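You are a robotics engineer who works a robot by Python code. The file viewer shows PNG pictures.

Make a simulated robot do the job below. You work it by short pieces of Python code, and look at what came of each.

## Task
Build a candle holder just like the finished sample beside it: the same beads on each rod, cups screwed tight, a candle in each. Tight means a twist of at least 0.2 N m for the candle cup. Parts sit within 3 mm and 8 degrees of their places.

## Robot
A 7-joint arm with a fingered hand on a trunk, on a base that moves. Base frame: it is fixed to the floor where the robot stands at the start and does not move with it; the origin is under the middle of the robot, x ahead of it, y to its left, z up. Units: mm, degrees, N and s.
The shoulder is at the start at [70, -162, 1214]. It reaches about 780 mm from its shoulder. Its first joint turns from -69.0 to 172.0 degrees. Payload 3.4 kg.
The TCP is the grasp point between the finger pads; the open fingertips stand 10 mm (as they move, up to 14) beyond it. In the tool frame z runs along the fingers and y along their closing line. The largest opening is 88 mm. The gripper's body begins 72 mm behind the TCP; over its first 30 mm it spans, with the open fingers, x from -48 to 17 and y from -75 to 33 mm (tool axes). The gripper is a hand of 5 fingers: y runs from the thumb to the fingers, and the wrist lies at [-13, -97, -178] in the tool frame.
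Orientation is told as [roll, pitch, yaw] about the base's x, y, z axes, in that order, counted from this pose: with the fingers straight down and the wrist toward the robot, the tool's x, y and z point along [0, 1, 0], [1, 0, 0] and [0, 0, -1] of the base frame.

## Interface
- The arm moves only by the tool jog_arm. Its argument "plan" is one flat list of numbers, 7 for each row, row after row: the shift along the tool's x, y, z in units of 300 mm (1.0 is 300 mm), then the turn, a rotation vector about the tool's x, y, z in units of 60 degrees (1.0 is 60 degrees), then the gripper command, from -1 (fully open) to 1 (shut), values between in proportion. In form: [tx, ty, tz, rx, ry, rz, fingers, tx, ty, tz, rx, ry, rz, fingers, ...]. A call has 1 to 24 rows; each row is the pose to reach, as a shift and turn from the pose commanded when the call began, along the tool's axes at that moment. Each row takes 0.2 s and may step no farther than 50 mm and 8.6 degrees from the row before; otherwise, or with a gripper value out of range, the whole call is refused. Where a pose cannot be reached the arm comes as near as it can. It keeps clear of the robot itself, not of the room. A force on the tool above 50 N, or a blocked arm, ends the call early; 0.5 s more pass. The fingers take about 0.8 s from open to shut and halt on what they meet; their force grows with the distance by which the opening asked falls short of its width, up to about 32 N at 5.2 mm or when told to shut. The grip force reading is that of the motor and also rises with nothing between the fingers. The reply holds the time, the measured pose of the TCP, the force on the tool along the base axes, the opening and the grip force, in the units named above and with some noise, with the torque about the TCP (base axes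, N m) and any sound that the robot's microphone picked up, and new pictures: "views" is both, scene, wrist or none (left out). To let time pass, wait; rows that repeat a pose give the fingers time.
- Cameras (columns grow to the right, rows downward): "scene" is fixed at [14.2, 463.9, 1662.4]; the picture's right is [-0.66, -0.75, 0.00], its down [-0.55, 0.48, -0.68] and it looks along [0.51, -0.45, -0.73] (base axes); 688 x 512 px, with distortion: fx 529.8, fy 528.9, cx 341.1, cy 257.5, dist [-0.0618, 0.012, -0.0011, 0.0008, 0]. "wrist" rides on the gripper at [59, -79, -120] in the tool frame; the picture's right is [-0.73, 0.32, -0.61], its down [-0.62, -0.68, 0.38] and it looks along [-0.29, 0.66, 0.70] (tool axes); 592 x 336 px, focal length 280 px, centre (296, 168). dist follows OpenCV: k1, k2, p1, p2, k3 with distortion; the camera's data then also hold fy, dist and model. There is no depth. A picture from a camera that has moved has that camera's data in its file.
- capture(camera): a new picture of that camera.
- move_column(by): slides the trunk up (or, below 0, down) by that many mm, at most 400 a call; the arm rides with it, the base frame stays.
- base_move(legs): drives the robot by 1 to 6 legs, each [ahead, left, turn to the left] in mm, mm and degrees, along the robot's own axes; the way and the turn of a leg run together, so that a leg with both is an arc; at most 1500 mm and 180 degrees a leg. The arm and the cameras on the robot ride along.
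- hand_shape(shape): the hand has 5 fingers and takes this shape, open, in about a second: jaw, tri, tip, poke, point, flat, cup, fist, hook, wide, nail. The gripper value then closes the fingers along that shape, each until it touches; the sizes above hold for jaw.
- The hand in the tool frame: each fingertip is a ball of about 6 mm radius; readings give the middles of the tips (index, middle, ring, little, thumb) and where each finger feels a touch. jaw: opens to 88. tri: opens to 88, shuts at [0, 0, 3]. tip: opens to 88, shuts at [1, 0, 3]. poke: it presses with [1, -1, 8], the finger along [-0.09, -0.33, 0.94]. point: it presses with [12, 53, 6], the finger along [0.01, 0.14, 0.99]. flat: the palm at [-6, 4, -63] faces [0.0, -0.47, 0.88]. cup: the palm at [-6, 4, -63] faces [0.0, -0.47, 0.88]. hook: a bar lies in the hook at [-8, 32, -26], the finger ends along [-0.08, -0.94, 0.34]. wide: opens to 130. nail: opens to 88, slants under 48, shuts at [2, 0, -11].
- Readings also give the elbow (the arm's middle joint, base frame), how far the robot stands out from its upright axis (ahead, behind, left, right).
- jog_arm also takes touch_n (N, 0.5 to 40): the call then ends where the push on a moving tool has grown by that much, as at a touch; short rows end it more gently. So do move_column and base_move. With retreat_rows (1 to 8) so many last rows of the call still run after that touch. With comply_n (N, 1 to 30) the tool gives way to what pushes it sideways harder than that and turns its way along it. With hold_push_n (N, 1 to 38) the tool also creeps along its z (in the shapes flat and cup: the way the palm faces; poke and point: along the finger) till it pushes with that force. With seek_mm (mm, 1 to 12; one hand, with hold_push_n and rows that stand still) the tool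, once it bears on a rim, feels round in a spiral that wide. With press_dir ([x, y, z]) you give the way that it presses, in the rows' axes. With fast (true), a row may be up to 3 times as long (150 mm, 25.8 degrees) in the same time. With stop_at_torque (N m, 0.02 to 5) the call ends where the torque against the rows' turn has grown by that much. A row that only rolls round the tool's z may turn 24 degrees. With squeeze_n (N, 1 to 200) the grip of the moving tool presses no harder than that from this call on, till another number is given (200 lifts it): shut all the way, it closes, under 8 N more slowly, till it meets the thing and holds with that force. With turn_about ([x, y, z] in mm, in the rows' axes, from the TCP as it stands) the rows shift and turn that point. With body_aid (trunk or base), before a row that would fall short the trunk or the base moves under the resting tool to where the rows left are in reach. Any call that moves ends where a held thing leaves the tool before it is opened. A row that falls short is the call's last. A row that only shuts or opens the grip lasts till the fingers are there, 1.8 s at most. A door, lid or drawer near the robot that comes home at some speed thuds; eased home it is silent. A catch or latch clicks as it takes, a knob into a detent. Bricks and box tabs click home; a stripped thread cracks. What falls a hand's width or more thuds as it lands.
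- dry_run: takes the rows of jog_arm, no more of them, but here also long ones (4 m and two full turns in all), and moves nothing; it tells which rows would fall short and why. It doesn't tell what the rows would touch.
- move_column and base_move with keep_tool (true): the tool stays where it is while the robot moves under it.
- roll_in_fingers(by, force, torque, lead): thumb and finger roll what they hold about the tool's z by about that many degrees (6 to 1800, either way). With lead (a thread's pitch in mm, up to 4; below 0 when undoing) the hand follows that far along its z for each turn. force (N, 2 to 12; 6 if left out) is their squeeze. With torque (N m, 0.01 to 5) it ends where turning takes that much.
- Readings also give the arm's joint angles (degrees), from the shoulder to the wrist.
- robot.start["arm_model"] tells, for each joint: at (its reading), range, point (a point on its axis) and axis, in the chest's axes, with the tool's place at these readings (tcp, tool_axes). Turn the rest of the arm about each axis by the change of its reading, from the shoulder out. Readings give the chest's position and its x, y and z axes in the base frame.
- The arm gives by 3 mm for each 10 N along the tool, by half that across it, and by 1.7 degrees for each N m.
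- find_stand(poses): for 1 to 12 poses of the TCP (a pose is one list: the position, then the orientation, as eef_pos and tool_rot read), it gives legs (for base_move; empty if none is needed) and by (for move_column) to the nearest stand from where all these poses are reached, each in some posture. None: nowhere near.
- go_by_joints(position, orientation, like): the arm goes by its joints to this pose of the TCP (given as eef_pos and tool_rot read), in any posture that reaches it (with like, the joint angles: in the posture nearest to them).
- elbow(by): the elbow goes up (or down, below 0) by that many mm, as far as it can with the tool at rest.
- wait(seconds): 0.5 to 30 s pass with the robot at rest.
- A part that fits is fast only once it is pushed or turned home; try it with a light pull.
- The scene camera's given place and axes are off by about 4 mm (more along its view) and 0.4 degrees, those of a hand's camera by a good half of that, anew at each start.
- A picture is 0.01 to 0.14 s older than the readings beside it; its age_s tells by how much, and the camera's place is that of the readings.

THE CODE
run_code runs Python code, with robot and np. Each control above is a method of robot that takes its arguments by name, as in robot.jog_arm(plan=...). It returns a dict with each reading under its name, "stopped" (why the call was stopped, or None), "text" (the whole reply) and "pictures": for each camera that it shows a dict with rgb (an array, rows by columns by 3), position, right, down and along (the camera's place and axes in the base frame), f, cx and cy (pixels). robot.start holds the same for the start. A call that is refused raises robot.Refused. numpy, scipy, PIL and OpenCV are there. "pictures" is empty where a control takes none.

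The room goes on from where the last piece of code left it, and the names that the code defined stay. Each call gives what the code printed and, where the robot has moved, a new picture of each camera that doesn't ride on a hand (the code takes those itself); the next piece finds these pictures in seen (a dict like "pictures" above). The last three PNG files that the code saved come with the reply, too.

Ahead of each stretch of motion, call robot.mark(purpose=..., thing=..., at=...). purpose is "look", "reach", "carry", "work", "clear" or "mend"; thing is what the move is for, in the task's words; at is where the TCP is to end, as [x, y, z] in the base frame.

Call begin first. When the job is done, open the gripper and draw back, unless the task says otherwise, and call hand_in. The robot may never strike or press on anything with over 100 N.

Request:
begin()

```text
The code runs in /workdir/runs/start0.
time: 0.0
eef_pos: [468.0, -283.9, 1212.0]
tool_rot: [0.1, 0.1, 0.0]
wrist_force: [-0.1, 0.6, 1.0]
ft_torque: [-0.02, 0.0, 0.02]
finger_gap: 87.5
grip_force: 0.1
shape: jaw
fingertips: [[5.2, 48.8, 2.1], [-10.0, 49.9, 2.2], [-22.9, 50.1, -0.4], [-35.8, 48.4, -16.0], [-0.3, -50.3, 0.9]]
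joint angles: [-11.1, 126.3, 22.4, 110.6, 104.3, -53.7, 37.8]
elbow: [131.8, -403.0, 1398.7]
trunk travel left (down, up): [-700.0, 240.0]
robot x, y, heading: [0.5, -1.0, 0.1]
stands out: [532.0, 261.0, 261.0, 484.0]
chest position: [1.1, -1.7, 1212.6]
chest axes: [[1.0, 0.0, -0.0003], [0.0, 1.0, 0.002], [0.0003, -0.002, 1.0]]
at 0 s; pictures: scene
```

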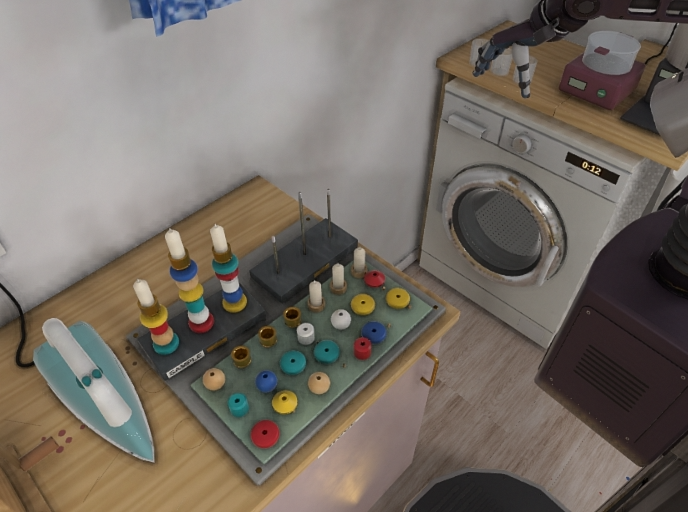

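```python
import numpy as np, cv2, json
from PIL import Image
print(robot.start.keys())
for k,v in robot.start.items():
    if k not in('pictures',): print(k, v)
p=robot.start['pictures']['scene']
print({k:v for k,v in p.items() if k!='rgb'})
ims=[]
for i in range(12):
    r=robot.capture(camera='scene'); ims.append(r['pictures']['scene']['rgb'].astype(float))
S0=np.mean(ims,0); P0=r['pictures']['scene']
def crop(img,x0,y0,x1,y1,s,name,grid=10):
    im=np.clip(img[y0:y1,x0:x1],0,255).astype(np.uint8)
    im=cv2.resize(im,None,fx=s,fy=s,interpolation=cv2.INTER_CUBIC)
    if grid:
        for x in range((x0//grid+1)*grid,x1,grid):
            X=int((x-x0+.5)*s); cv2.line(im,(X,0),(X,8),(255,255,255),1)
            if x%(2*grid)==0: cv2.putText(im,str(x),(X-12,20),0,0.4,(255,255,255),1)
        for y in range((y0//grid+1)*grid,y1,grid):
            Y=int((y-y0+.5)*s); cv2.line(im,(0,Y),(8,Y),(255,255,255),1)
            if y%(2*grid)==0: cv2.putText(im,str(y),(10,Y+4),0,0.4,(255,255,255),1)
    Image.fromarray(im).save(name)
crop(S0,120,210,280,390,6,'a.png')
crop(S0,190,240,440,470,5,'b.png')
r=robot.capture(camera='wrist'); w=r['pictures']['wrist']; Image.fromarray(w['rgb']).save('c.png')
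print({k:v for k,v in w.items() if k!='rgb'})
```

```text
dict_keys(['stopped', 'text', 'time', 'eef_pos', 'tool_rot', 'wrist_force', 'ft_torque', 'finger_gap', 'grip_force', 'shape', 'fingertips', 'joint angles', 'elbow', 'trunk travel left (down, up)', 'robot x, y, heading', 'stands out', 'chest position', 'chest axes', 'pictures', 'arm_model'])
stopped None
text time: 0.0
eef_pos: [468.0, -283.9, 1212.0]
tool_rot: [0.1, 0.1, 0.0]
wrist_force: [-0.1, 0.6, 1.0]
ft_torque: [-0.02, 0.0, 0.02]
finger_gap: 87.5
grip_force: 0.1
shape: jaw
fingertips: [[5.2, 48.8, 2.1], [-10.0, 49.9, 2.2], [-22.9, 50.1, -0.4], [-35.8, 48.4, -16.0], [-0.3, -50.3, 0.9]]
joint angles: [-11.1, 126.3, 22.4, 110.6, 104.3, -53.7, 37.8]
elbow: [131.8, -403.0, 1398.7]
trunk travel left (down, up): [-700.0, 240.0]
robot x, y, heading: [0.5, -1.0, 0.1]
stands out: [532.0, 261.0, 261.0, 484.0]
chest position: [1.1, -1.7, 1212.6]
chest axes: [[1.0, 0.0, -0.0003], [0.0, 1.0, 0.002], [0.0003, -0.002, 1.0]]
time 0.0
eef_pos [468.0, -283.9, 1212.0]
tool_rot [0.1, 0.1, 0.0]
wrist_force [-0.1, 0.6, 1.0]
ft_torque [-0.02, 0.0, 0.02]
finger_gap 87.5
grip_force 0.1
shape jaw
fingertips [[5.2, 48.8, 2.1], [-10.0, 49.9, 2.2], [-22.9, 50.1, -0.4], [-35.8, 48.4, -16.0], [-0.3, -50.3, 0.9]]
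joint angles [-11.1, 126.3, 22.4, 110.6, 104.3, -53.7, 37.8]
elbow [131.8, -403.0, 1398.7]
trunk travel left (down, up) [-700.0, 240.0]
robot x, y, heading [0.5, -1.0, 0.1]
stands out [532.0, 261.0, 261.0, 484.0]
chest position [1.1, -1.7, 1212.6]
chest axes [[1.0, 0.0, -0.0003], [0.0, 1.0, 0.002], [0.0003, -0.002, 1.0]]
arm_model {'at': [-11.11, 126.26, 22.35, 110.62, 104.29, -53.74, 37.81], 'range': [[-66.0, 170.0], [-23.0, 147.0], [-147.0, 147.0], [2.0, 144.0], [-164.0, 164.0], [-81.0, 81.0], [-172.0, 172.0]], 'point': [[69.7, -92.6, 0.2], [69.7, -159.2, 0.3], [80.2, -233.8, 54.3], [132.4, -401.5, 183.6], [217.4, -379.5, 192.9], [370.9, -291.7, 176.8], [404.0, -291.8, 132.9]], 'axis': [[0.0, -1.0, 0.002], [-0.9813, 0.0004, 0.1925], [0.1138, -0.8052, 0.582], [-0.2297, 0.5486, 0.8039], [0.8646, 0.4943, -0.0903], [0.4897, -0.7888, 0.3713], [0.6019, -0.0022, -0.7986]], 'slides': [False, False, False, False, False, False, False], 'tcp': [467.8, -279.6, -1.0], 'tool_axes': [[-0.0002, 1.0, -0.003], [1.0, 0.0002, 0.0001], [0.0001, -0.003, -1.0]]}
{'position': array([  14.2,  463.9, 1662.4]), 'right': array([-0.6558, -0.7549,  0.    ]), 'down': array([-0.5533,  0.4807, -0.6802]), 'along': array([ 0.5135, -0.4461, -0.733 ]), 'f': 529.8, 'cx': 341.1, 'cy': 257.5, 'fy': 528.9, 'dist': array([-0.0618,  0.012 , -0.0011,  0.0008,  0.    ]), 'model': 'radial', 'age_s': 0.033}
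{'position': array([ 389.5, -225.9, 1331.6]), 'right': array([ 0.3236, -0.726 ,  0.6069]), 'down': array([-0.6805, -0.6241, -0.3837]), 'along': array([ 0.6574, -0.2888, -0.6961]), 'f': 279.7, 'cx': 296.0, 'cy': 168.0, 'age_s': 0.043}
at 0 s; pictures: a.png, b.png, c.png
```

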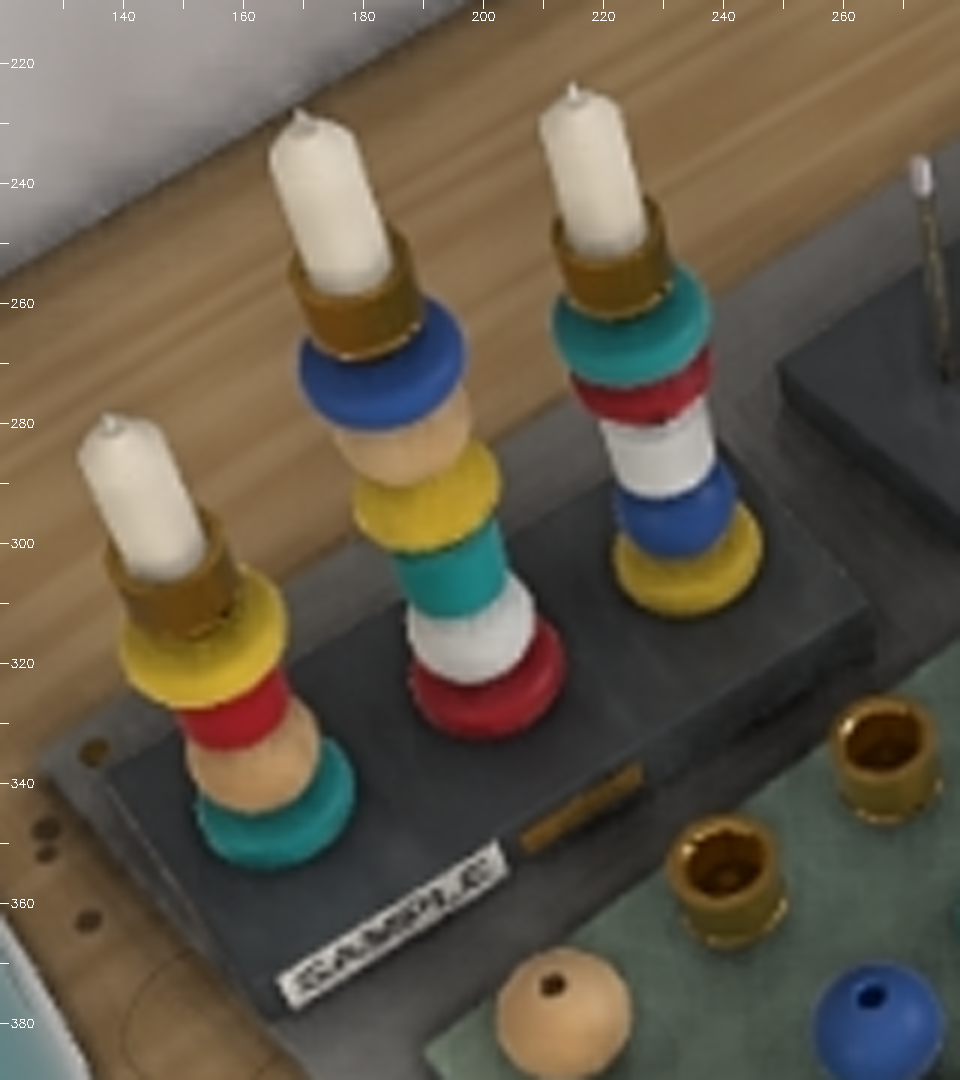

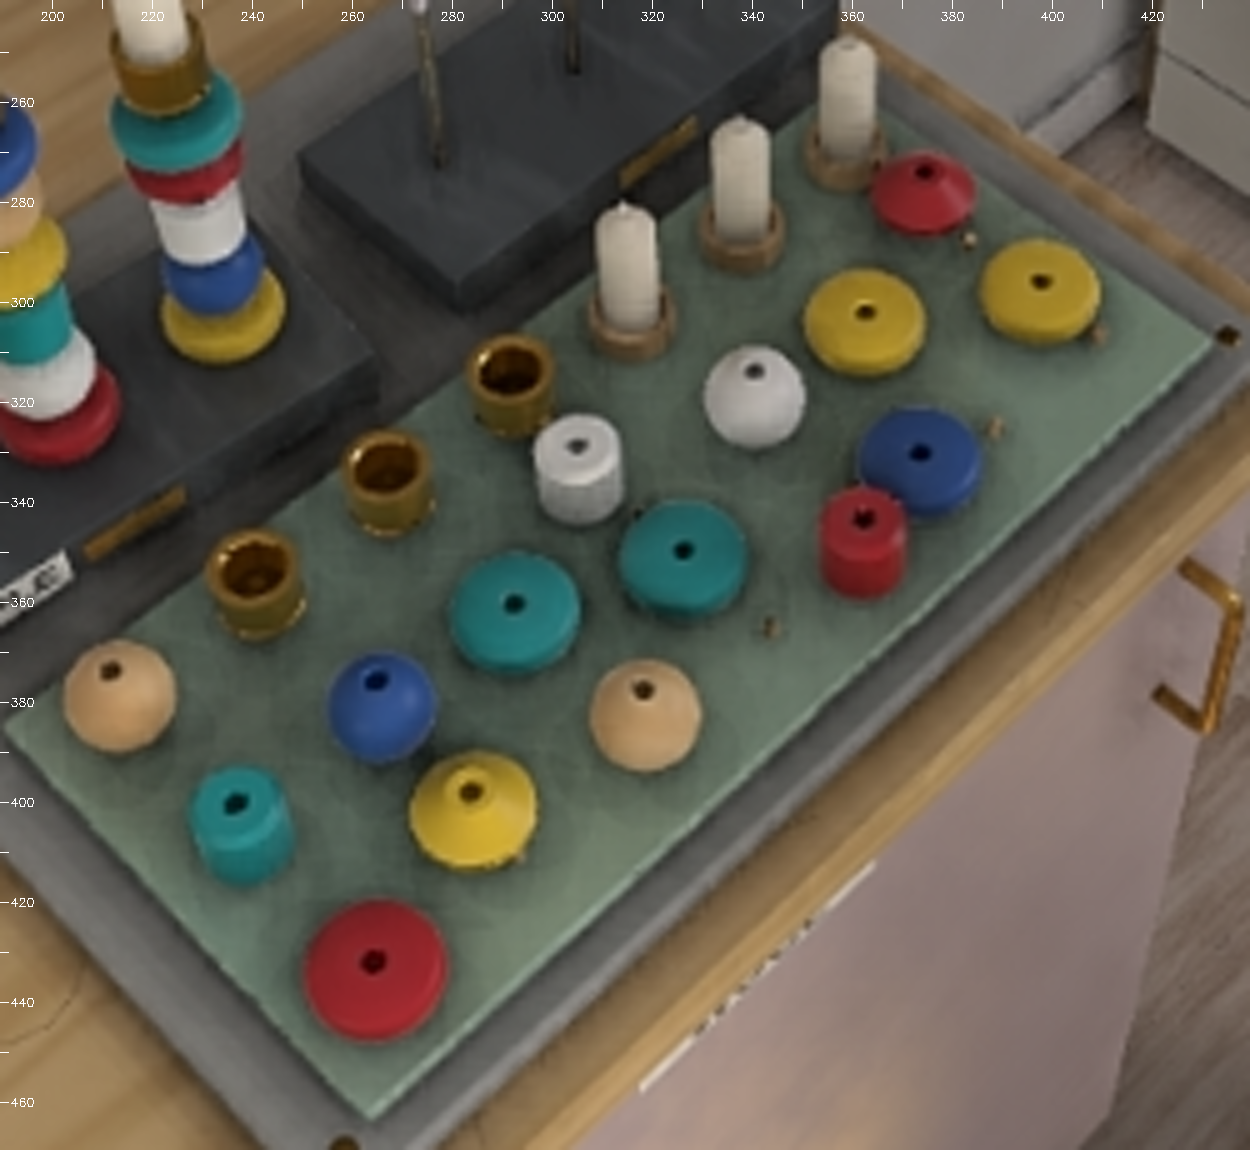

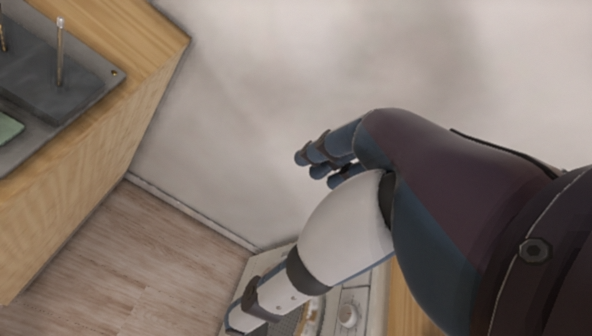

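```python
def Kd(P):
    K=np.array([[P['f'],0,P['cx']],[0,P.get('fy',P['f']),P['cy']],[0,0,1.]])
    return K,np.array(P.get('dist',np.zeros(5)),float)
def Rc(P):
    R=np.array([P['right'],P['down'],P['along']],float).T
    u,s,vt=np.linalg.svd(R); return u@vt
def ray(P,u,v):
    K,d=Kd(P); n=cv2.undistortPoints(np.array([[[u,v]]],float),K,d)[0,0]
    r=Rc(P)@np.array([n[0],n[1],1.]); return np.array(P['position'],float), r/np.linalg.norm(r)
def proj(P,X):
    K,d=Kd(P); X=np.atleast_2d(np.array(X,float)); Xc=(X-P['position'])@Rc(P)
    return cv2.projectPoints(Xc,np.zeros(3),np.zeros(3),K,d)[0][:,0,:]
def onz(P,u,v,z):
    o,r=ray(P,u,v); return o+r*(z-o[2])/r[2]
def tri(obs):
    A=np.zeros((3,3));b=np.zeros(3)
    for P,u,v in obs:
        o,r=ray(P,u,v); M=np.eye(3)-np.outer(r,r); A+=M;b+=M@o
    X=np.linalg.solve(A,b)
    return X,[np.round(proj(P,X)[0]-[u,v],1) for P,u,v in obs]
def cap(cam,n=8):
    ims=[]
    for i in range(n):
        r=robot.capture(camera=cam); ims.append(r['pictures'][cam]['rgb'].astype(float))
    P=dict(r['pictures'][cam]); P['img']=np.mean(ims,0); return P
W0=cap('wrist')
crop(W0['img'],0,0,200,200,5,'a.png')
crop(S0,240,170,380,310,7,'b.png')
crop(S0,300,240,460,380,7,'c.png')
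```

```text
at 0 s; pictures: a.png, b.png, c.png
```

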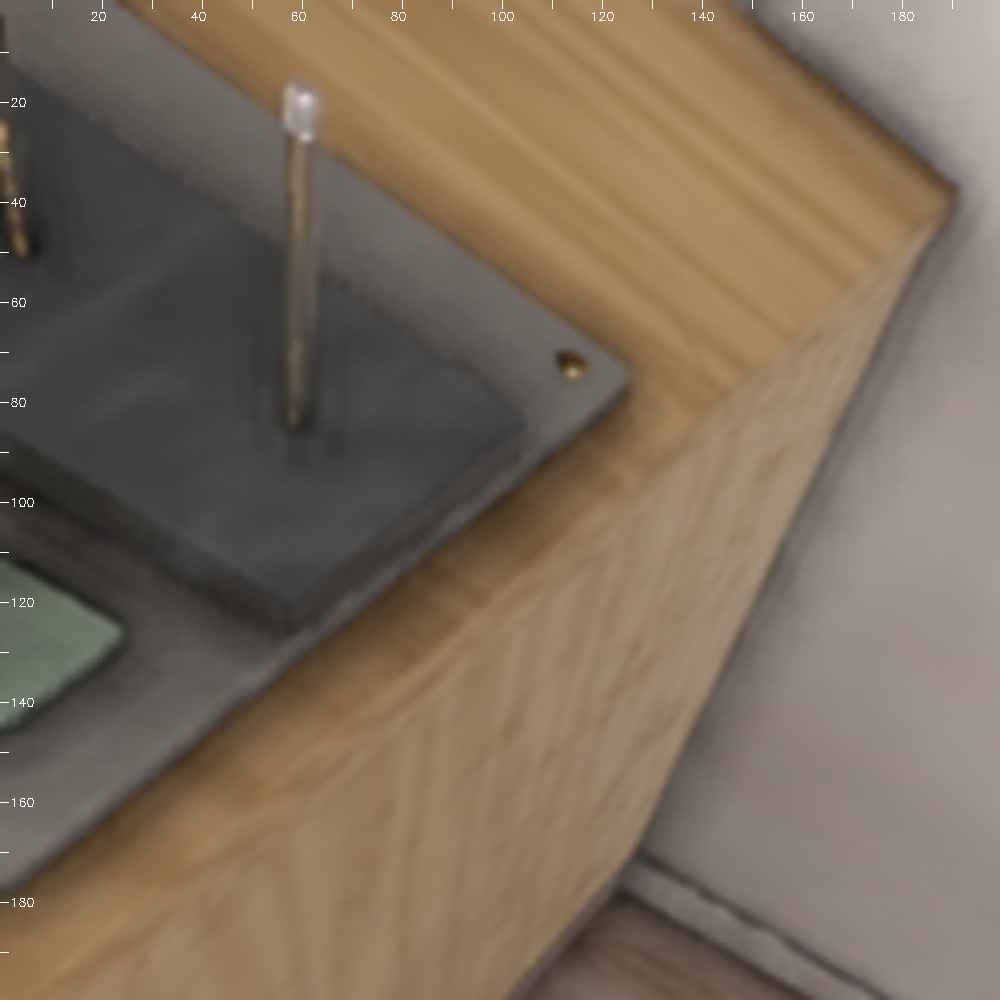

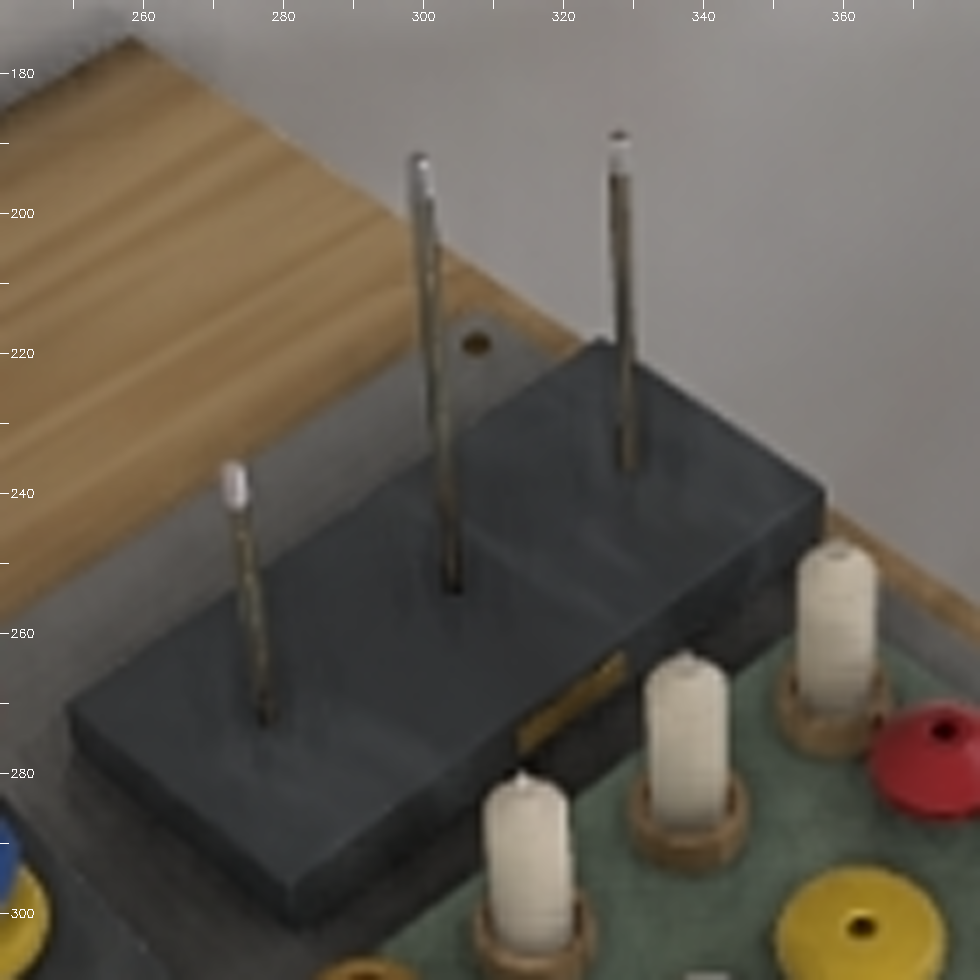

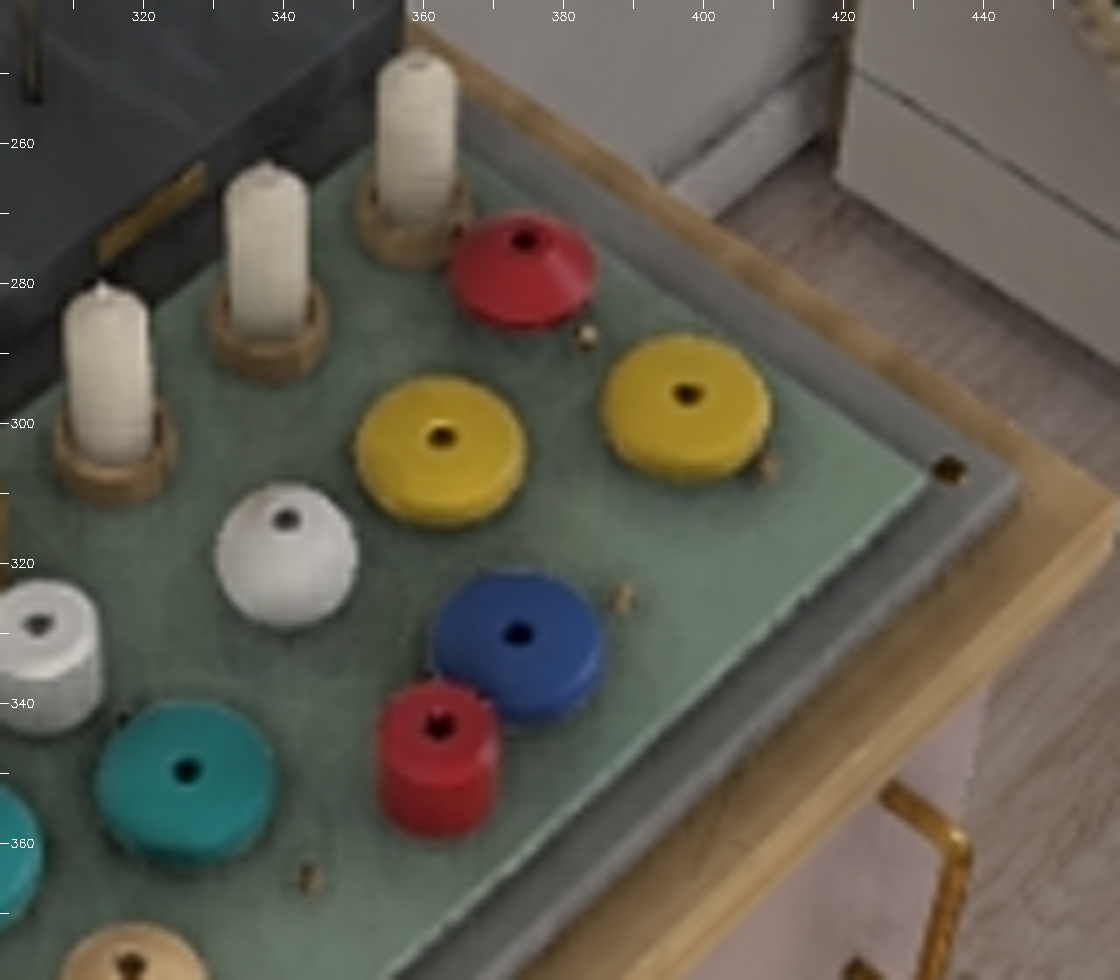

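```python
pairs={'rodR top':((328,188.8),(60,17.5)),'rodR base':((329.3,236.3),(58.8,85)),'screw':((307.6,218.6),(113.6,72.2)),
'bc':((325.4,217.8),(104.5,83.5)),'fc':((357.3,239.7),(57.6,119.5)),'rodM base':((304.2,253.8),(4.5,50)),'table':((258.5,175),(190.8,37.4))}
for k,(a,b) in pairs.items():
    X,e=tri([(P0,*a),(W0,*b)]); print(k,X.round(1),e)
```

```text
rodR top [ 616.8  -24.1 1022.2] [array([-1.1, -1.6]), array([-2. ,  2.7])]
rodR base [617.4 -24.1 895.6] [array([-1.4, -1.5]), array([-1.7,  2.5])]
screw [707.6 -37.8 874.2] [array([-1.3, -1.6]), array([-1.5,  2.2])]
bc [665.2 -53.9 896. ] [array([-1.3, -1.5]), array([-1.5,  2.2])]
fc [574.1 -61.2 894.9] [array([-1.9, -1.8]), array([-2.1,  3.5])]
rodM base [612.2  45.4 895.4] [array([-1.3, -1.5]), array([-1.7,  2.5])]
table [919.2 -53.6 862.2] [array([-1. , -1.9]), array([-1.5,  1.8])]
at 0 s; pictures: none, as the robot has not moved
```

```python
def height_at(P,xy,u,v):
    o,r=ray(P,u,v); t=((np.array(xy)-o[:2])@r[:2])/(r[:2]@r[:2]); return o[2]+t*r[2]
for n,b,t in [('L',(277.5,272.5),(272.8,236)),('M',(304.2,253.8),(299.3,192)),('R',(329.3,236.3),(328,188.8))]:
    X=onz(P0,*b,895); print(n,X.round(1),height_at(P0,X[:2],*t).round(1))
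holes={'wood1':(211.3,373.2,30),'tealcyl':(236.4,399.8,28),'reddisc':(263.8,431.5,15),'blueball':(264.3,375.2,30),'ybic':(283.3,397.5,24),'wood2':(317.9,377.1,30),
'teald1':(291.9,359.9,15),'teald2':(326,349.5,15),'whitecyl':(304.9,328.5,28),'whiteball':(340.2,313.5,30),'redcyl':(362.1,343,28),'blued':(373.5,330,15),'yd1':(362.4,301.8,15),'yd2':(397.5,295.6,15),'redbic':(374.3,273.7,24),
'cup1':(239.7,353.5,26),'cup2':(266.5,333,26),'cup3':(291.3,313.6,26),'can1':(314,281.5,55),'can2':(337.4,264,55),'can3':(359,248,55)}
for k,(u,v,h) in holes.items():
    X=onz(P0,u,v,878+h); d=(X-P0['position'])@P0['along']; print(k,X.round(1),'mm/px',round(d/529.5,2))
for u,v in [(190.3,385),(263.5,463),(431.5,308),(355,260),(261,484),(444,308),(125,337),(460,313),(248.9,270.5),(280.9,295.5),(357.3,239.7)]:
    print((u,v),onz(P0,u,v,877).round(0))
for u,v in [(165,345),(200.5,323),(234,302)]: print(onz(P0,u,v,902).round(0))
```

```text
L [602.4 115.3 895. ] 994.2
M [607.6  45.7 895. ] 1054.9
R [612.6 -23.9 895. ] 1021.1
wood1 [487.  332.6 908. ] mm/px 1.61
tealcyl [421.5 327.6 906. ] mm/px 1.56
reddisc [356.3 323.3 893. ] mm/px 1.52
blueball [427.8 269.2 908. ] mm/px 1.61
ybic [378.6 268.3 902. ] mm/px 1.57
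wood2 [368.5 205.7 908. ] mm/px 1.61
teald1 [429.6 212.8 893. ] mm/px 1.68
teald2 [407.9 156.1 893. ] mm/px 1.71
whitecyl [458.2 161.4 906. ] mm/px 1.73
whiteball [441.5  94.8 908. ] mm/px 1.77
redcyl [371.1 106.7 906. ] mm/px 1.69
blued [384.2  67.  893. ] mm/px 1.76
yd1 [443.5  39.1 893. ] mm/px 1.84
yd2 [411.4 -20.  893. ] mm/px 1.86
redbic [473.6 -19.  902. ] mm/px 1.9
cup1 [490.9 275.3 904. ] mm/px 1.67
cup2 [495.4 216.8 904. ] mm/px 1.72
cup3 [500.6 158.8 904. ] mm/px 1.78
can1 [512.6  95.7 933. ] mm/px 1.8
can2 [517.2  36.  933. ] mm/px 1.86
can3 [521.5 -22.1 933. ] mm/px 1.91
(190.3, 385) [510. 366. 877.]
(263.5, 463) [323. 350. 877.]
(431.5, 308) [357. -57. 877.]
(355, 260) [541. -31. 877.]
(261, 484) [300. 371. 877.]
(444, 308) [342. -74. 877.]
(125, 337) [671. 407. 877.]
(460, 313) [314. -88. 877.]
(248.9, 270.5) [658. 147. 877.]
(280.9, 295.5) [565. 137. 877.]
(357.3, 239.7) [581. -73. 877.]
[590. 363. 902.]
[590. 292. 902.]
[591. 221. 902.]
at 0 s; pictures: none, as the robot has not moved
```

```python
import time
for yaw in (-45,-20,0,30,60,90):
    poses=[[487,333,895,0,0,yaw],[356,323,888,0,0,yaw],[411,-20,888,0,0,yaw],[371,106,890,0,0,yaw],[521,-22,920,0,0,yaw],[605,115,960,0,0,0],[610,45,1130,0,0,0],[615,-24,980,0,0,0]]
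    try:
        r=robot.find_stand(poses=poses); print(yaw,r['text'])
    except Exception as e: print(yaw,'ERR',e)
```

```text
-45 legs: [[0.0, 225.0, 0.0]]
by: 0.0
-20 legs: [[0.0, 225.0, 0.0]]
by: 0.0
0 legs: [[0.0, 225.0, 0.0]]
by: 0.0
30 legs: [[0.0, 150.0, 0.0]]
by: 0.0
60 legs: [[0.0, 150.0, 0.0]]
by: 0.0
90 legs: [[0.0, 150.0, 0.0], [0.0, 0.0, 15.0]]
by: -100.0
at 0 s; pictures: scene
```

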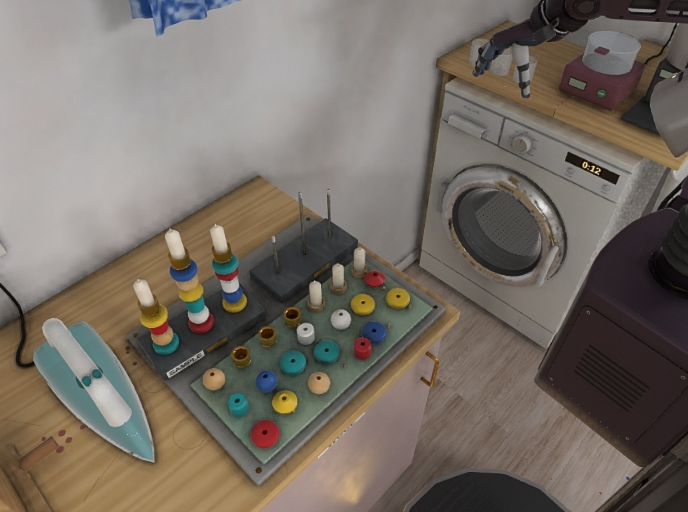

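```python
from scipy.spatial.transform import Rotation as Rot
from scipy.optimize import least_squares
AM=robot.start['arm_model']
R0=np.array([[0,1,0],[1,0,0],[0,0,-1.]]).T
def Rtool(rpy): return Rot.from_euler('xyz',rpy,degrees=True).as_matrix()@R0
def rpy_of(R): return Rot.from_matrix(R@R0.T).as_euler('xyz',degrees=True)
ax=np.array(AM['axis']); ax/=np.linalg.norm(ax,axis=1)[:,None]; pt=np.array(AM['point']); q0=np.array(AM['at']); rng=np.array(AM['range'])
def fk(q):
    R=np.eye(3); t=np.zeros(3); pts=[]
    for i in range(7):
        pts.append(R@pt[i]+t)
        Ri=Rot.from_rotvec(ax[i]*np.radians(q[i]-q0[i])).as_matrix()
        t=t+R@(pt[i]-Ri@pt[i]); R=R@Ri
    return R@np.array(AM['tcp'])+t, R@np.array(AM['tool_axes']).T, np.array(pts)
mid=rng.mean(1); half=(rng[:,1]-rng[:,0])/2
def ik(p,R,qi):
    def f(q):
        P,Rq,_=fk(q); return np.r_[(P-p),Rot.from_matrix(Rq@R.T).as_rotvec()*300,((q-mid)/half)**3*2]
    s=least_squares(f,qi,bounds=(rng[:,0],rng[:,1]),max_nfev=60); return s.x,np.linalg.norm(s.fun[:6])
tg=[[487,333,895,0],[356,323,888,0],[356,323,888,40],[411,-20,888,0],[411,-20,888,-40],[371,106,890,-30],[371,106,890,45],[521,-22,920,0],[605,115,960,0],[610,45,1130,0],[615,-24,980,0]]
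for by in (225,300,375):
  for dz in (0,-100,-200):
    out=[]
    for t in tg:
        q,e=ik(np.array(t[:3])-[0,by,1212.6+dz],Rtool([0,0,t[3]]),q0)
        m=np.minimum(q-rng[:,0],rng[:,1]-q); out.append(f'{m.min():.0f}/j{m.argmin()+1}'+('!' if e>2 else ''))
    print(by,dz,out)
for u,v,z in [(485,472,250),(485,472,350),(420,492,300),(560,500,300),(437,361,800),(432,385,750),(412,460,100),(412,460,0)]: print((u,v,z),onz(P0,u,v,z).round(0))
```

```text
225 0 ['0/j1!', '0/j1!', '0/j1!', '2/j1', '0/j1', '0/j2!', '1/j1', '2/j1', '0/j2!', '4/j2', '0/j1']
225 -100 ['0/j1!', '0/j1!', '0/j1!', '7/j4', '7/j4', '0/j6!', '3/j4', '18/j1', '0/j1!', '1/j2', '9/j2']
225 -200 ['0/j1!', '0/j1!', '0/j1!', '8/j4', '7/j4', '0/j4!', '4/j4', '20/j2', '0/j2', '0/j6!', '8/j2']
300 0 ['0/j1!', '0/j1!', '0/j1!', '13/j1', '3/j1', '0/j1!', '5/j1', '6/j1', '0/j1!', '10/j2', '0/j1']
300 -100 ['0/j1!', '0/j2!', '0/j1!', '16/j4', '11/j4', '0/j4!', '8/j4', '23/j1', '5/j2', '7/j2', '11/j1']
300 -200 ['0/j2!', '0/j6!', '0/j2', '16/j4', '12/j4', '0/j4!', '8/j4', '26/j2', '5/j2', '0/j2', '12/j2']
375 0 ['0/j1!', '0/j1!', '0/j2!', '35/j4', '17/j6', '0/j1', '24/j4', '7/j1', '0/j1', '15/j2', '0/j1']
375 -100 ['0/j1!', '0/j1!', '0/j4!', '21/j6', '20/j4', '0/j4!', '17/j4', '25/j1', '10/j1', '11/j2', '8/j1']
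375 -200 ['0/j2', '0/j2!', '0/j4!', '28/j4', '20/j4', '0/j4!', '13/j6', '31/j2', '11/j2', '0/j2', '14/j1']
(485, 472, 250) [ 160. -172.  250.]
(485, 472, 350) [ 150. -127.  350.]
(420, 492, 300) [231.  13. 300.]
(560, 500, 300) [ -16. -234.  300.]
(437, 361, 800) [298. -22. 800.]
(432, 385, 750) [285.  -3. 750.]
(412, 460, 100) [ 344. -104.  100.]
(412, 460, 0) [ 366. -140.    0.]
at 0 s; pictures: none, as the robot has not moved
```

```python
def rodr(a,th):
    K=np.array([[0,-a[2],a[1]],[a[2],0,-a[0]],[-a[1],a[0],0]]); return np.eye(3)+np.sin(th)*K+(1-np.cos(th))*K@K
TA=np.array(AM['tool_axes']).T; TCP0=np.array(AM['tcp'])
def fk(q):
    R=np.eye(3); t=np.zeros(3); pts=[]; axs=[]
    for i in range(7):
        pts.append(R@pt[i]+t); axs.append(R@ax[i])
        Ri=rodr(ax[i],np.radians(q[i]-q0[i]))
        t=t+R@(pt[i]-Ri@pt[i]); R=R@Ri
    return R@TCP0+t, R@TA, np.array(pts)
rs=np.random.RandomState(0)
def sols(p,R,n=10):
    out=[]
    for i in range(n):
        qi=mid+half*rs.uniform(-.7,.7,7)
        q,e=ik(p,R,qi)
        if e<1.5 and not any(np.abs(q-o).max()<8 for o in out): out.append(q)
    return out
for t in [[487,333,895,0],[356,323,888,0],[411,-20,888,0],[605,115,960,0],[610,45,1130,0]]:
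    print(t)
    for q in sols(np.array(t[:3])-[0,300,1212.6],Rtool([0,0,t[3]])):
        m=np.minimum(q-rng[:,0],rng[:,1]-q); print('  ',q.round(0),f'{m.min():.0f}/j{m.argmin()+1}','elbow',fk(q)[2][3].round(0))
```

```text
[487, 333, 895, 0]
   [  92.   13. -122.  105.   43.  -68.  112.] 13/j6 elbow [ 377. -203.   -3.]
   [  96.   10. -126.  105. -136.   65.  -64.] 16/j6 elbow [ 378. -192.   14.]
[356, 323, 888, 0]
[411, -20, 888, 0]
   [  25.   83.  -53.  121. -144.   44. -122.] 20/j5 elbow [ 110. -463.  -46.]
   [107.   3. 142. 121. 139.  63.  34.] 5/j3 elbow [ 371. -193.   68.]
   [ 11.  81. -37. 121.  38. -46.  54.] 23/j4 elbow [ 104. -462.  -58.]
   [ 103.   -2.  138.  121.  -41.  -68. -140.] 9/j3 elbow [ 376. -169.   49.]
   [ -4.  76. -19. 121.  40. -50.  47.] 23/j4 elbow [  91. -457.  -84.]
   [ 26.  83. -55. 121.  36. -44.  58.] 23/j4 elbow [ 110. -463.  -45.]
[605, 115, 960, 0]
   [ 84.  45. -96.  89.  55. -56.  57.] 25/j6 elbow [ 306. -358.  -26.]
   [112. -21. 144.  89. 115.  33.  90.] 2/j2 elbow [352. -66.  90.]
[610, 45, 1130, 0]
   [ 111.   50. -105.   83.   83.  -62.   36.] 19/j6 elbow [ 276. -379.   74.]
   [ 114.   50. -109.   83.  -96.   60. -144.] 21/j6 elbow [ 275. -378.   80.]
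   [125. -16. 128.  83. -93. -51. -66.] 7/j2 elbow [328. -93. 159.]
at 0 s; pictures: none, as the robot has not moved
```

```python
robot.mark(purpose='reach',thing='teal disc bead',at=[408,156,888])
r=robot.hand_shape(shape='tri'); print(r['text'])
W1=cap('wrist'); S1=cap('scene')
crop(W1['img'],180,60,592,336,2.5,'a.png',20)
crop(S1['img'],450,0,688,130,5,'b.png')
```

```text
time: 0.9
eef_pos: [468.2, -283.8, 1211.6]
tool_rot: [0.1, 0.1, 0.0]
wrist_force: [0.0, 0.5, 0.2]
ft_torque: [0.0, -0.01, 0.02]
finger_gap: 86.3
grip_force: 0.0
shape: tri
fingertips: [[6.3, 49.8, 2.3], [-7.5, 50.4, 2.0], [-21.0, -7.4, -41.7], [-31.4, -7.5, -46.7], [-0.3, -50.3, 0.9]]
joint angles: [-11.2, 126.3, 22.4, 110.6, 104.3, -53.7, 37.8]
elbow: [134.4, -402.8, 1396.0]
trunk travel left (down, up): [-700.0, 240.0]
robot x, y, heading: [0.5, -1.0, 0.1]
stands out: [533.0, 261.0, 261.0, 484.0]
chest position: [1.1, -1.7, 1212.6]
chest axes: [[1.0, 0.0, -0.0003], [0.0, 1.0, 0.002], [0.0003, -0.002, 1.0]]
at 1 s; pictures: scene, a.png, b.png
```

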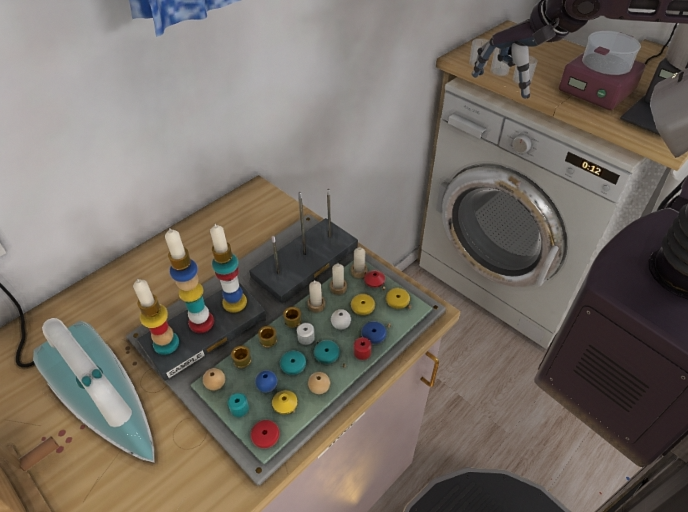

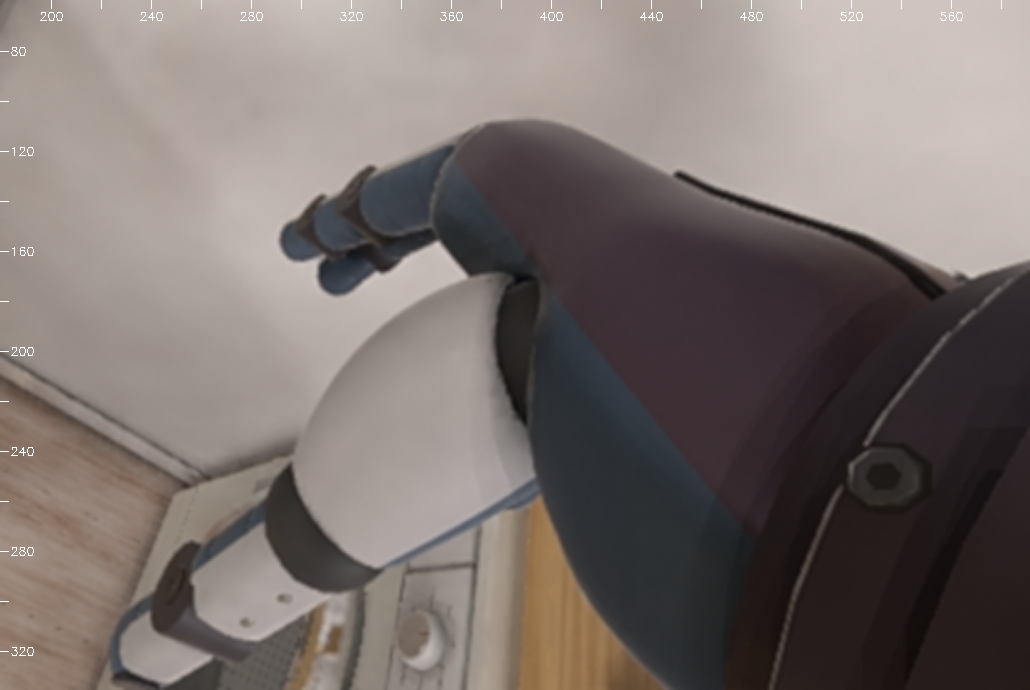

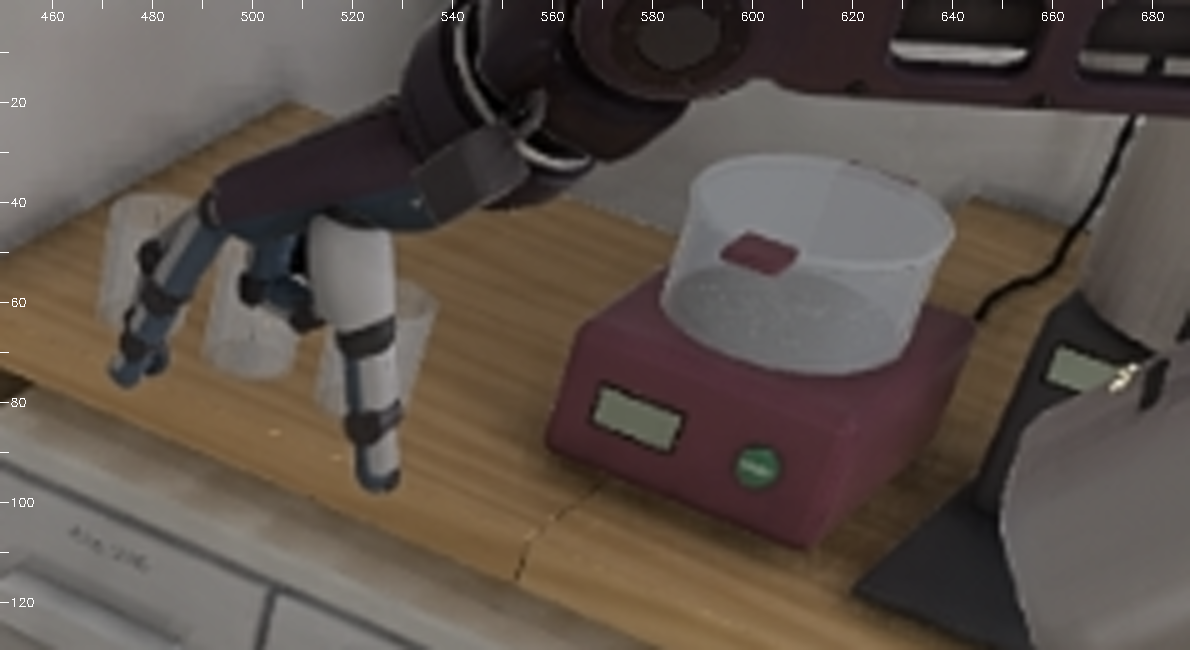

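```python
HT={'disc':15,'ball':33,'cyl':28,'bic':27,'cup':26,'can':55}
RAD={'disc':22,'ball':17.5,'cyl':15,'bic':20,'cup':15.5,'can':16,'peg':2.5}
kind={'wood1':'ball','tealcyl':'cyl','reddisc':'disc','blueball':'ball','ybic':'bic','wood2':'ball','teald1':'disc','teald2':'disc','whitecyl':'cyl','whiteball':'ball','redcyl':'cyl','blued':'disc','yd1':'disc','yd2':'disc','redbic':'bic','cup1':'cup','cup2':'cup','cup3':'cup','can1':'can','can2':'can','can3':'can'}
pos={k:onz(P0,u,v,878+HT[kind[k]])[:2] for k,(u,v,h) in holes.items()}
pegs=[onz(P0,u,v,881)[:2] for u,v in [(343.5,365),(388.3,325),(409,306.5),(383.3,287.2),(317,343),(293,411)]]
print(np.round(pegs))
def clear(name,yaw,left,pos,pegs,m=5):
    R=Rtool([0,0,yaw]); r=RAD[kind[name]] if kind[name]!='can' else 11
    tips=[np.array([0,-(r+m+7),0]),np.array([6.5,r+m+6,0]),np.array([-7.3,r+m+6,0])]
    c=1e9
    for t in tips:
        p=pos[name]+(R@t)[:2]
        for o in left:
            if o!=name: c=min(c,np.linalg.norm(p-pos[o])-RAD[kind[o]]-7)
        if kind[name] in('disc',):
            for g in pegs: c=min(c,np.linalg.norm(p-g)-2.5-6)
    return c
order=['teald1','wood2','redcyl','yd1','reddisc','whiteball','tealcyl','ybic','wood1','blued','yd2','blueball','whitecyl','redbic','teald2','cup3','cup2','cup1','can1','can2','can3']
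left=list(pos); yaws=list(range(-40,71,10)); print(' '*10,yaws)
for n in order:
    print(f'{n:10s}',[int(round(clear(n,y,left,pos,pegs))) for y in yaws],pos[n].round(0)); left.remove(n)
```

```text
[[371. 149.]
 [380.  33.]
 [385. -25.]
 [450. -22.]
 [435. 155.]
 [360. 265.]]
           [-40, -30, -20, -10, 0, 10, 20, 30, 40, 50, 60, 70]
teald1     [4, 7, 11, 7, 5, 5, 7, 10, 6, 2, -1, -2] [430. 213.]
wood2      [7, 7, 9, 12, 16, 21, 22, 17, 13, 9, 7, 7] [367. 207.]
redcyl     [-11, -8, -3, 1, 6, 11, 8, 6, 6, 7, 2, -2] [371. 107.]
yd1        [3, 3, 3, 5, 9, 14, 18, 13, 9, 6, 4, 1] [443.  39.]
reddisc    [0, 5, 10, 10, 10, 10, 10, 11, 15, 20, 18, 12] [356. 323.]
whiteball  [13, 16, 19, 14, 10, 7, 5, 4, 6, 8, 12, 17] [440.  96.]
tealcyl    [12, 15, 13, 13, 13, 13, 12, 13, 15, 18, 14, 11] [422. 328.]
ybic       [2, -3, -6, -7, -6, -7, -7, -4, 0, 5, 11, 16] [377. 269.]
wood1      [13, 18, 23, 28, 33, 38, 36, 31, 26, 20, 16, 11] [485. 333.]
blued      [17, 22, 27, 32, 37, 32, 27, 22, 17, 11, 5, 0] [384.  67.]
yd2        [9, 3, -2, -3, -1, -4, -1, 2, 6, 11, 17, 22] [411. -20.]
blueball   [21, 17, 14, 13, 14, 14, 13, 14, 16, 20, 24, 29] [426. 270.]
whitecyl   [-2, -5, -7, -6, -5, -7, -6, -4, 0, 4, 9, 14] [458. 161.]
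redbic     [1, -3, -5, -4, -4, -5, -3, 1, 6, 11, 15, 15] [472. -17.]
teald2     [6, 2, -1, -1, -1, -5, -2, 4, 9, 14, 18, 23] [408. 156.]
cup3       [18, 21, 25, 30, 35, 33, 29, 24, 19, 15, 12, 9] [501. 159.]
cup2       [22, 26, 31, 36, 38, 33, 29, 24, 19, 15, 12, 10] [495. 217.]
cup1       [134, 137, 141, 145, 149, 154, 154, 149, 145, 140, 137, 134] [491. 275.]
can1       [18, 21, 24, 28, 32, 36, 35, 31, 27, 23, 20, 17] [513.  96.]
can2       [16, 19, 23, 27, 31, 35, 33, 29, 26, 22, 18, 15] [517.  36.]
can3       [1000000000, 1000000000, 1000000000, 1000000000, 1000000000, 1000000000, 1000000000, 1000000000, 1000000000, 1000000000, 1000000000, 1000000000] [521. -22.]
at 1 s; pictures: none, as the robot has not moved
```

```python
def fkJ(q):
    R=np.eye(3); t=np.zeros(3); pts=np.zeros((7,3)); axs=np.zeros((7,3))
    for i in range(7):
        pts[i]=R@pt[i]+t; axs[i]=R@ax[i]
        Ri=rodr(ax[i],np.radians(q[i]-q0[i])); t=t+R@(pt[i]-Ri@pt[i]); R=R@Ri
    P=R@TCP0+t
    J=np.vstack([np.cross(axs,P-pts).T,axs.T*300])*np.pi/180
    return P,R@TA,J,pts
def ik2(p,R,qi):
    def f(q):
        P,Rq,J,_=fkJ(q); return np.r_[(P-p),Rot.from_matrix(Rq@R.T).as_rotvec()*300,((q-mid)/half)**5*2]
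    def jac(q):
        P,Rq,J,_=fkJ(q); return np.vstack([J,np.diag(10*((q-mid)/half)**4/half)])
    s=least_squares(f,np.clip(qi,rng[:,0]+.1,rng[:,1]-.1),jac,bounds=(rng[:,0],rng[:,1]),max_nfev=40); return s.x,np.linalg.norm(s.fun[:6])
tg=[[485,333,895,15],[356,323,888,20],[356,323,960,20],[377,269,890,50],[411,-20,888,60],[371,107,890,10],[521,-22,920,15],[605,115,960,5],[610,45,1150,5],[615,-24,980,5],[440,96,895,-15]]
qs=np.array([50,65,-65,110,42,-50,58.])
res=[]
t0=time.time()
for bx in (0,-60):
 for by in (200,300,400):
  for hd in (0,15,30,45):
   for dz in (0,-100):
    Rz=Rot.from_euler('z',hd,degrees=True).as_matrix(); ms=[]
    for t in tg:
        q,e=ik2(Rz.T@(np.array(t[:3])-[bx,by,1212.6+dz]),Rz.T@Rtool([0,0,t[3]]),qs)
        m=np.minimum(q-rng[:,0],rng[:,1]-q); ms.append((m.min() if e<2 else -e,m.argmin()+1))
    res.append((min(ms)[0],bx,by,hd,dz,[f'{a:.0f}/{b}' for a,b in ms]))
res.sort(key=lambda x:-x[0])
for x in res[:16]: print(round(x[0],1),*x[1:])
print(time.time()-t0)
```

```text
13.7 -60 300 0 0 ['23/6', '14/6', '16/4', '27/4', '30/6', '18/4', '37/6', '29/6', '18/6', '29/6', '16/6']
11.8 -60 200 0 0 ['21/6', '15/6', '17/6', '28/6', '35/6', '14/6', '34/6', '28/6', '21/6', '27/6', '12/6']
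10.1 -60 300 0 -100 ['22/6', '14/4', '14/4', '20/4', '22/6', '10/4', '29/6', '23/6', '12/6', '22/6', '13/6']
9.0 -60 200 0 -100 ['21/6', '18/6', '21/6', '27/6', '29/6', '9/4', '28/6', '24/6', '14/6', '23/6', '13/6']
7.5 -60 200 15 0 ['19/6', '11/6', '14/6', '23/4', '40/4', '8/4', '37/6', '26/6', '18/6', '29/6', '7/6']
5.5 -60 300 15 0 ['19/6', '9/6', '6/4', '18/4', '29/5', '11/4', '43/6', '30/6', '17/6', '30/6', '15/6']
4.8 0 200 0 0 ['18/6', '10/6', '14/6', '22/4', '32/4', '5/4', '32/6', '24/6', '20/6', '27/6', '7/6']
4.2 0 300 0 0 ['18/6', '7/6', '4/4', '14/4', '33/6', '6/4', '38/6', '27/6', '20/6', '30/6', '10/6']
3.2 -60 300 15 -100 ['19/6', '4/4', '3/4', '10/4', '26/6', '3/4', '29/6', '23/6', '10/6', '23/6', '6/6']
2.5 -60 200 30 0 ['16/6', '6/6', '8/6', '15/4', '37/4', '3/4', '41/4', '25/6', '9/6', '31/6', '4/6']
0.0 -60 200 15 -100 ['19/6', '15/6', '17/4', '16/4', '33/4', '0/4', '26/6', '20/6', '12/6', '23/6', '7/6']
0.0 -60 400 15 0 ['24/6', '7/4', '0/4', '20/4', '19/6', '22/4', '38/6', '32/6', '16/6', '27/4', '30/4']
-3.0 -60 200 45 0 ['14/6', '0/6', '-3/4', '8/4', '32/2', '0/4', '33/2', '36/6', '29/6', '39/2', '10/4']
-10.4 -60 400 15 -100 ['19/6', '-8/4', '-10/4', '13/4', '13/6', '15/4', '27/6', '25/6', '6/6', '17/6', '24/4']
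-11.2 0 300 0 -100 ['20/6', '3/4', '2/4', '6/4', '24/6', '-11/4', '29/6', '22/6', '14/6', '25/6', '9/6']
-11.2 0 200 15 0 ['15/6', '7/6', '10/4', '12/4', '27/4', '-11/4', '31/4', '22/6', '14/6', '28/6', '1/6']
24.90759778022766
at 1 s; pictures: none, as the robot has not moved
```

```python
res=[]
for bx in (-60,-90,-120):
 for by in (250,300,350):
  for hd in (0,):
   for dz in (50,0,-50):
    Rz=Rot.from_euler('z',hd,degrees=True).as_matrix(); ms=[]
    for t in tg:
        q,e=ik2(Rz.T@(np.array(t[:3])-[bx,by,1212.6+dz]),Rz.T@Rtool([0,0,t[3]]),qs)
        m=np.minimum(q-rng[:,0],rng[:,1]-q); ms.append((m.min() if e<2 else -e,m.argmin()+1))
    res.append((min(ms)[0],bx,by,hd,dz,[f'{a:.0f}/{b}' for a,b in ms]))
res.sort(key=lambda x:-x[0])
for x in res[:10]: print(round(x[0],1),*x[1:])
for t in tg:
    q,e=ik2((np.array(t[:3])-[-90,300,1212.6]),Rtool([0,0,t[3]]),qs); print(t,q.round(0),(fkJ(q)[3][3]+[-90,300,1212.6]).round(0))
```

```text
16.3 -90 250 0 50 ['26/6', '16/6', '17/6', '33/6', '33/6', '23/6', '39/6', '32/6', '20/6', '27/4', '17/6']
15.5 -90 250 0 0 ['24/6', '17/6', '18/6', '31/6', '30/6', '20/6', '36/6', '28/6', '18/6', '26/6', '15/6']
14.8 -90 250 0 -50 ['23/6', '18/6', '20/6', '30/6', '28/6', '18/4', '32/6', '25/6', '16/6', '24/6', '15/6']
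14.5 -60 350 0 50 ['26/6', '15/6', '14/6', '33/4', '28/6', '27/4', '40/6', '33/6', '23/6', '18/4', '22/6']
13.7 -60 300 0 0 ['23/6', '14/6', '16/4', '27/4', '30/6', '18/4', '37/6', '29/6', '18/6', '29/6', '16/6']
13.5 -60 300 0 50 ['24/6', '13/6', '14/6', '33/4', '35/6', '24/4', '41/6', '32/6', '19/6', '35/6', '18/6']
13.3 -60 250 0 50 ['23/6', '13/6', '15/6', '31/6', '35/6', '21/6', '39/6', '31/6', '21/6', '32/6', '14/6']
12.9 -90 300 0 -50 ['24/6', '17/6', '19/6', '30/4', '24/6', '20/4', '32/6', '26/6', '13/6', '19/4', '16/6']
12.9 -60 300 0 -50 ['22/6', '15/6', '14/4', '23/4', '26/6', '13/4', '33/6', '25/6', '17/6', '26/6', '14/6']
12.6 -60 250 0 0 ['22/6', '13/6', '17/6', '29/6', '32/6', '16/4', '36/6', '28/6', '18/6', '27/6', '13/6']
[485, 333, 895, 15] [  78.   18. -101.   83.   45.  -56.   69.] [ 275.   74. 1146.]
[356, 323, 888, 20] [  85.   24. -115.  116.   32.  -64.   94.] [ 270.   38. 1173.]
[356, 323, 960, 20] [ 100.   24. -117.  122.   44.  -63.   96.] [ 271.   40. 1249.]
[377, 269, 890, 50] [ 65.  42. -88. 110.  53. -49.  25.] [ 207.  -44. 1110.]
[411, -20, 888, 60] [ 60.  64. -75.  74. 115. -54. -66.] [ 122. -125. 1139.]
[371, 107, 890, 10] [ 63.  64. -88. 120.  34. -55.  63.] [ 125. -123. 1139.]
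[521, -22, 920, 15] [ 68.  53. -76.  67.  81. -45.  -3.] [ 174.  -91. 1141.]
[605, 115, 960, 5] [ 79.  29. -84.  52.  68. -50.  24.] [ 260.   17. 1164.]
[610, 45, 1150, 5] [ 106.   28. -102.   37.  100.  -61.    3.] [ 256.   18. 1284.]
[615, -24, 980, 5] [ 81.  24. -60.  14.  76. -53. -22.] [ 270.   36. 1181.]
[440, 96, 895, -15] [  82.   51. -108.  106.   38.  -63.   91.] [ 193.  -81. 1175.]
at 1 s; pictures: none, as the robot has not moved
```

```python
robot.mark(purpose='reach',thing='teal disc bead',at=[398,-24,1212])
r=robot.base_move(legs=[[-70,260,0]]); print(r['text'])
def capw(n=8):
    ims=[];ps=[];rp=[];cp=[];cr=[]
    for i in range(n):
        r=robot.capture(camera='wrist'); P=r['pictures']['wrist']; ims.append(P['rgb'].astype(float)); cp.append(P['position']); cr.append([P['right'],P['down'],P['along']])
        if 'eef_pos' in r: ps.append(r['eef_pos']); rp.append(r['tool_rot'])
    P=dict(P); P['img']=np.mean(ims,0); P['position']=np.mean(cp,0); P['right'],P['down'],P['along']=np.mean(cr,0); P['cp']=np.array(cp)
    if ps: P['eef']=np.mean(ps,0); P['rpy']=np.mean(rp,0); P['ps']=np.array(ps)
    P['keys']=list(r.keys())
    return P
W2=capw(); S2=cap('scene')
print(W2['keys'],W2['cp'],W2.get('ps'))
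print(S2['position'])
crop(W2['img'],0,0,400,336,3,'a.png',20)
```

```text
time: 3.2
eef_pos: [400.1, -23.7, 1212.2]
tool_rot: [0.1, 0.1, 0.0]
wrist_force: [-0.3, 0.5, -0.2]
ft_torque: [0.03, 0.0, 0.01]
finger_gap: 86.3
grip_force: 0.0
shape: tri
fingertips: [[6.3, 49.8, 2.3], [-7.5, 50.4, 2.0], [-20.8, -7.1, -46.3], [-30.9, -6.8, -52.0], [-0.3, -50.3, 0.9]]
joint angles: [-11.1, 126.3, 22.4, 110.6, 104.4, -53.8, 37.8]
elbow: [61.1, -145.4, 1399.5]
trunk travel left (down, up): [-700.0, 240.0]
robot x, y, heading: [-67.9, 259.1, -0.1]
stands out: [532.0, 261.0, 261.0, 483.0]
chest position: [-67.8, 257.6, 1214.3]
chest axes: [[1.0, 0.0002, -0.0001], [-0.0002, 1.0, 0.0012], [0.0001, -0.0012, 1.0]]
['stopped', 'text', 'taken', 'pictures'] [[ 320.8   36.2 1332.4]
 [ 320.8   36.2 1332.4]
 [ 320.8   36.2 1332.4]
 [ 320.8   36.2 1332.4]
 [ 320.8   36.2 1332.4]
 [ 320.8   36.2 1332.4]
 [ 320.8   36.2 1332.4]
 [ 320.8   36.2 1332.4]] None
[  14.2  463.9 1662.4]
at 3 s; pictures: scene, a.png
```

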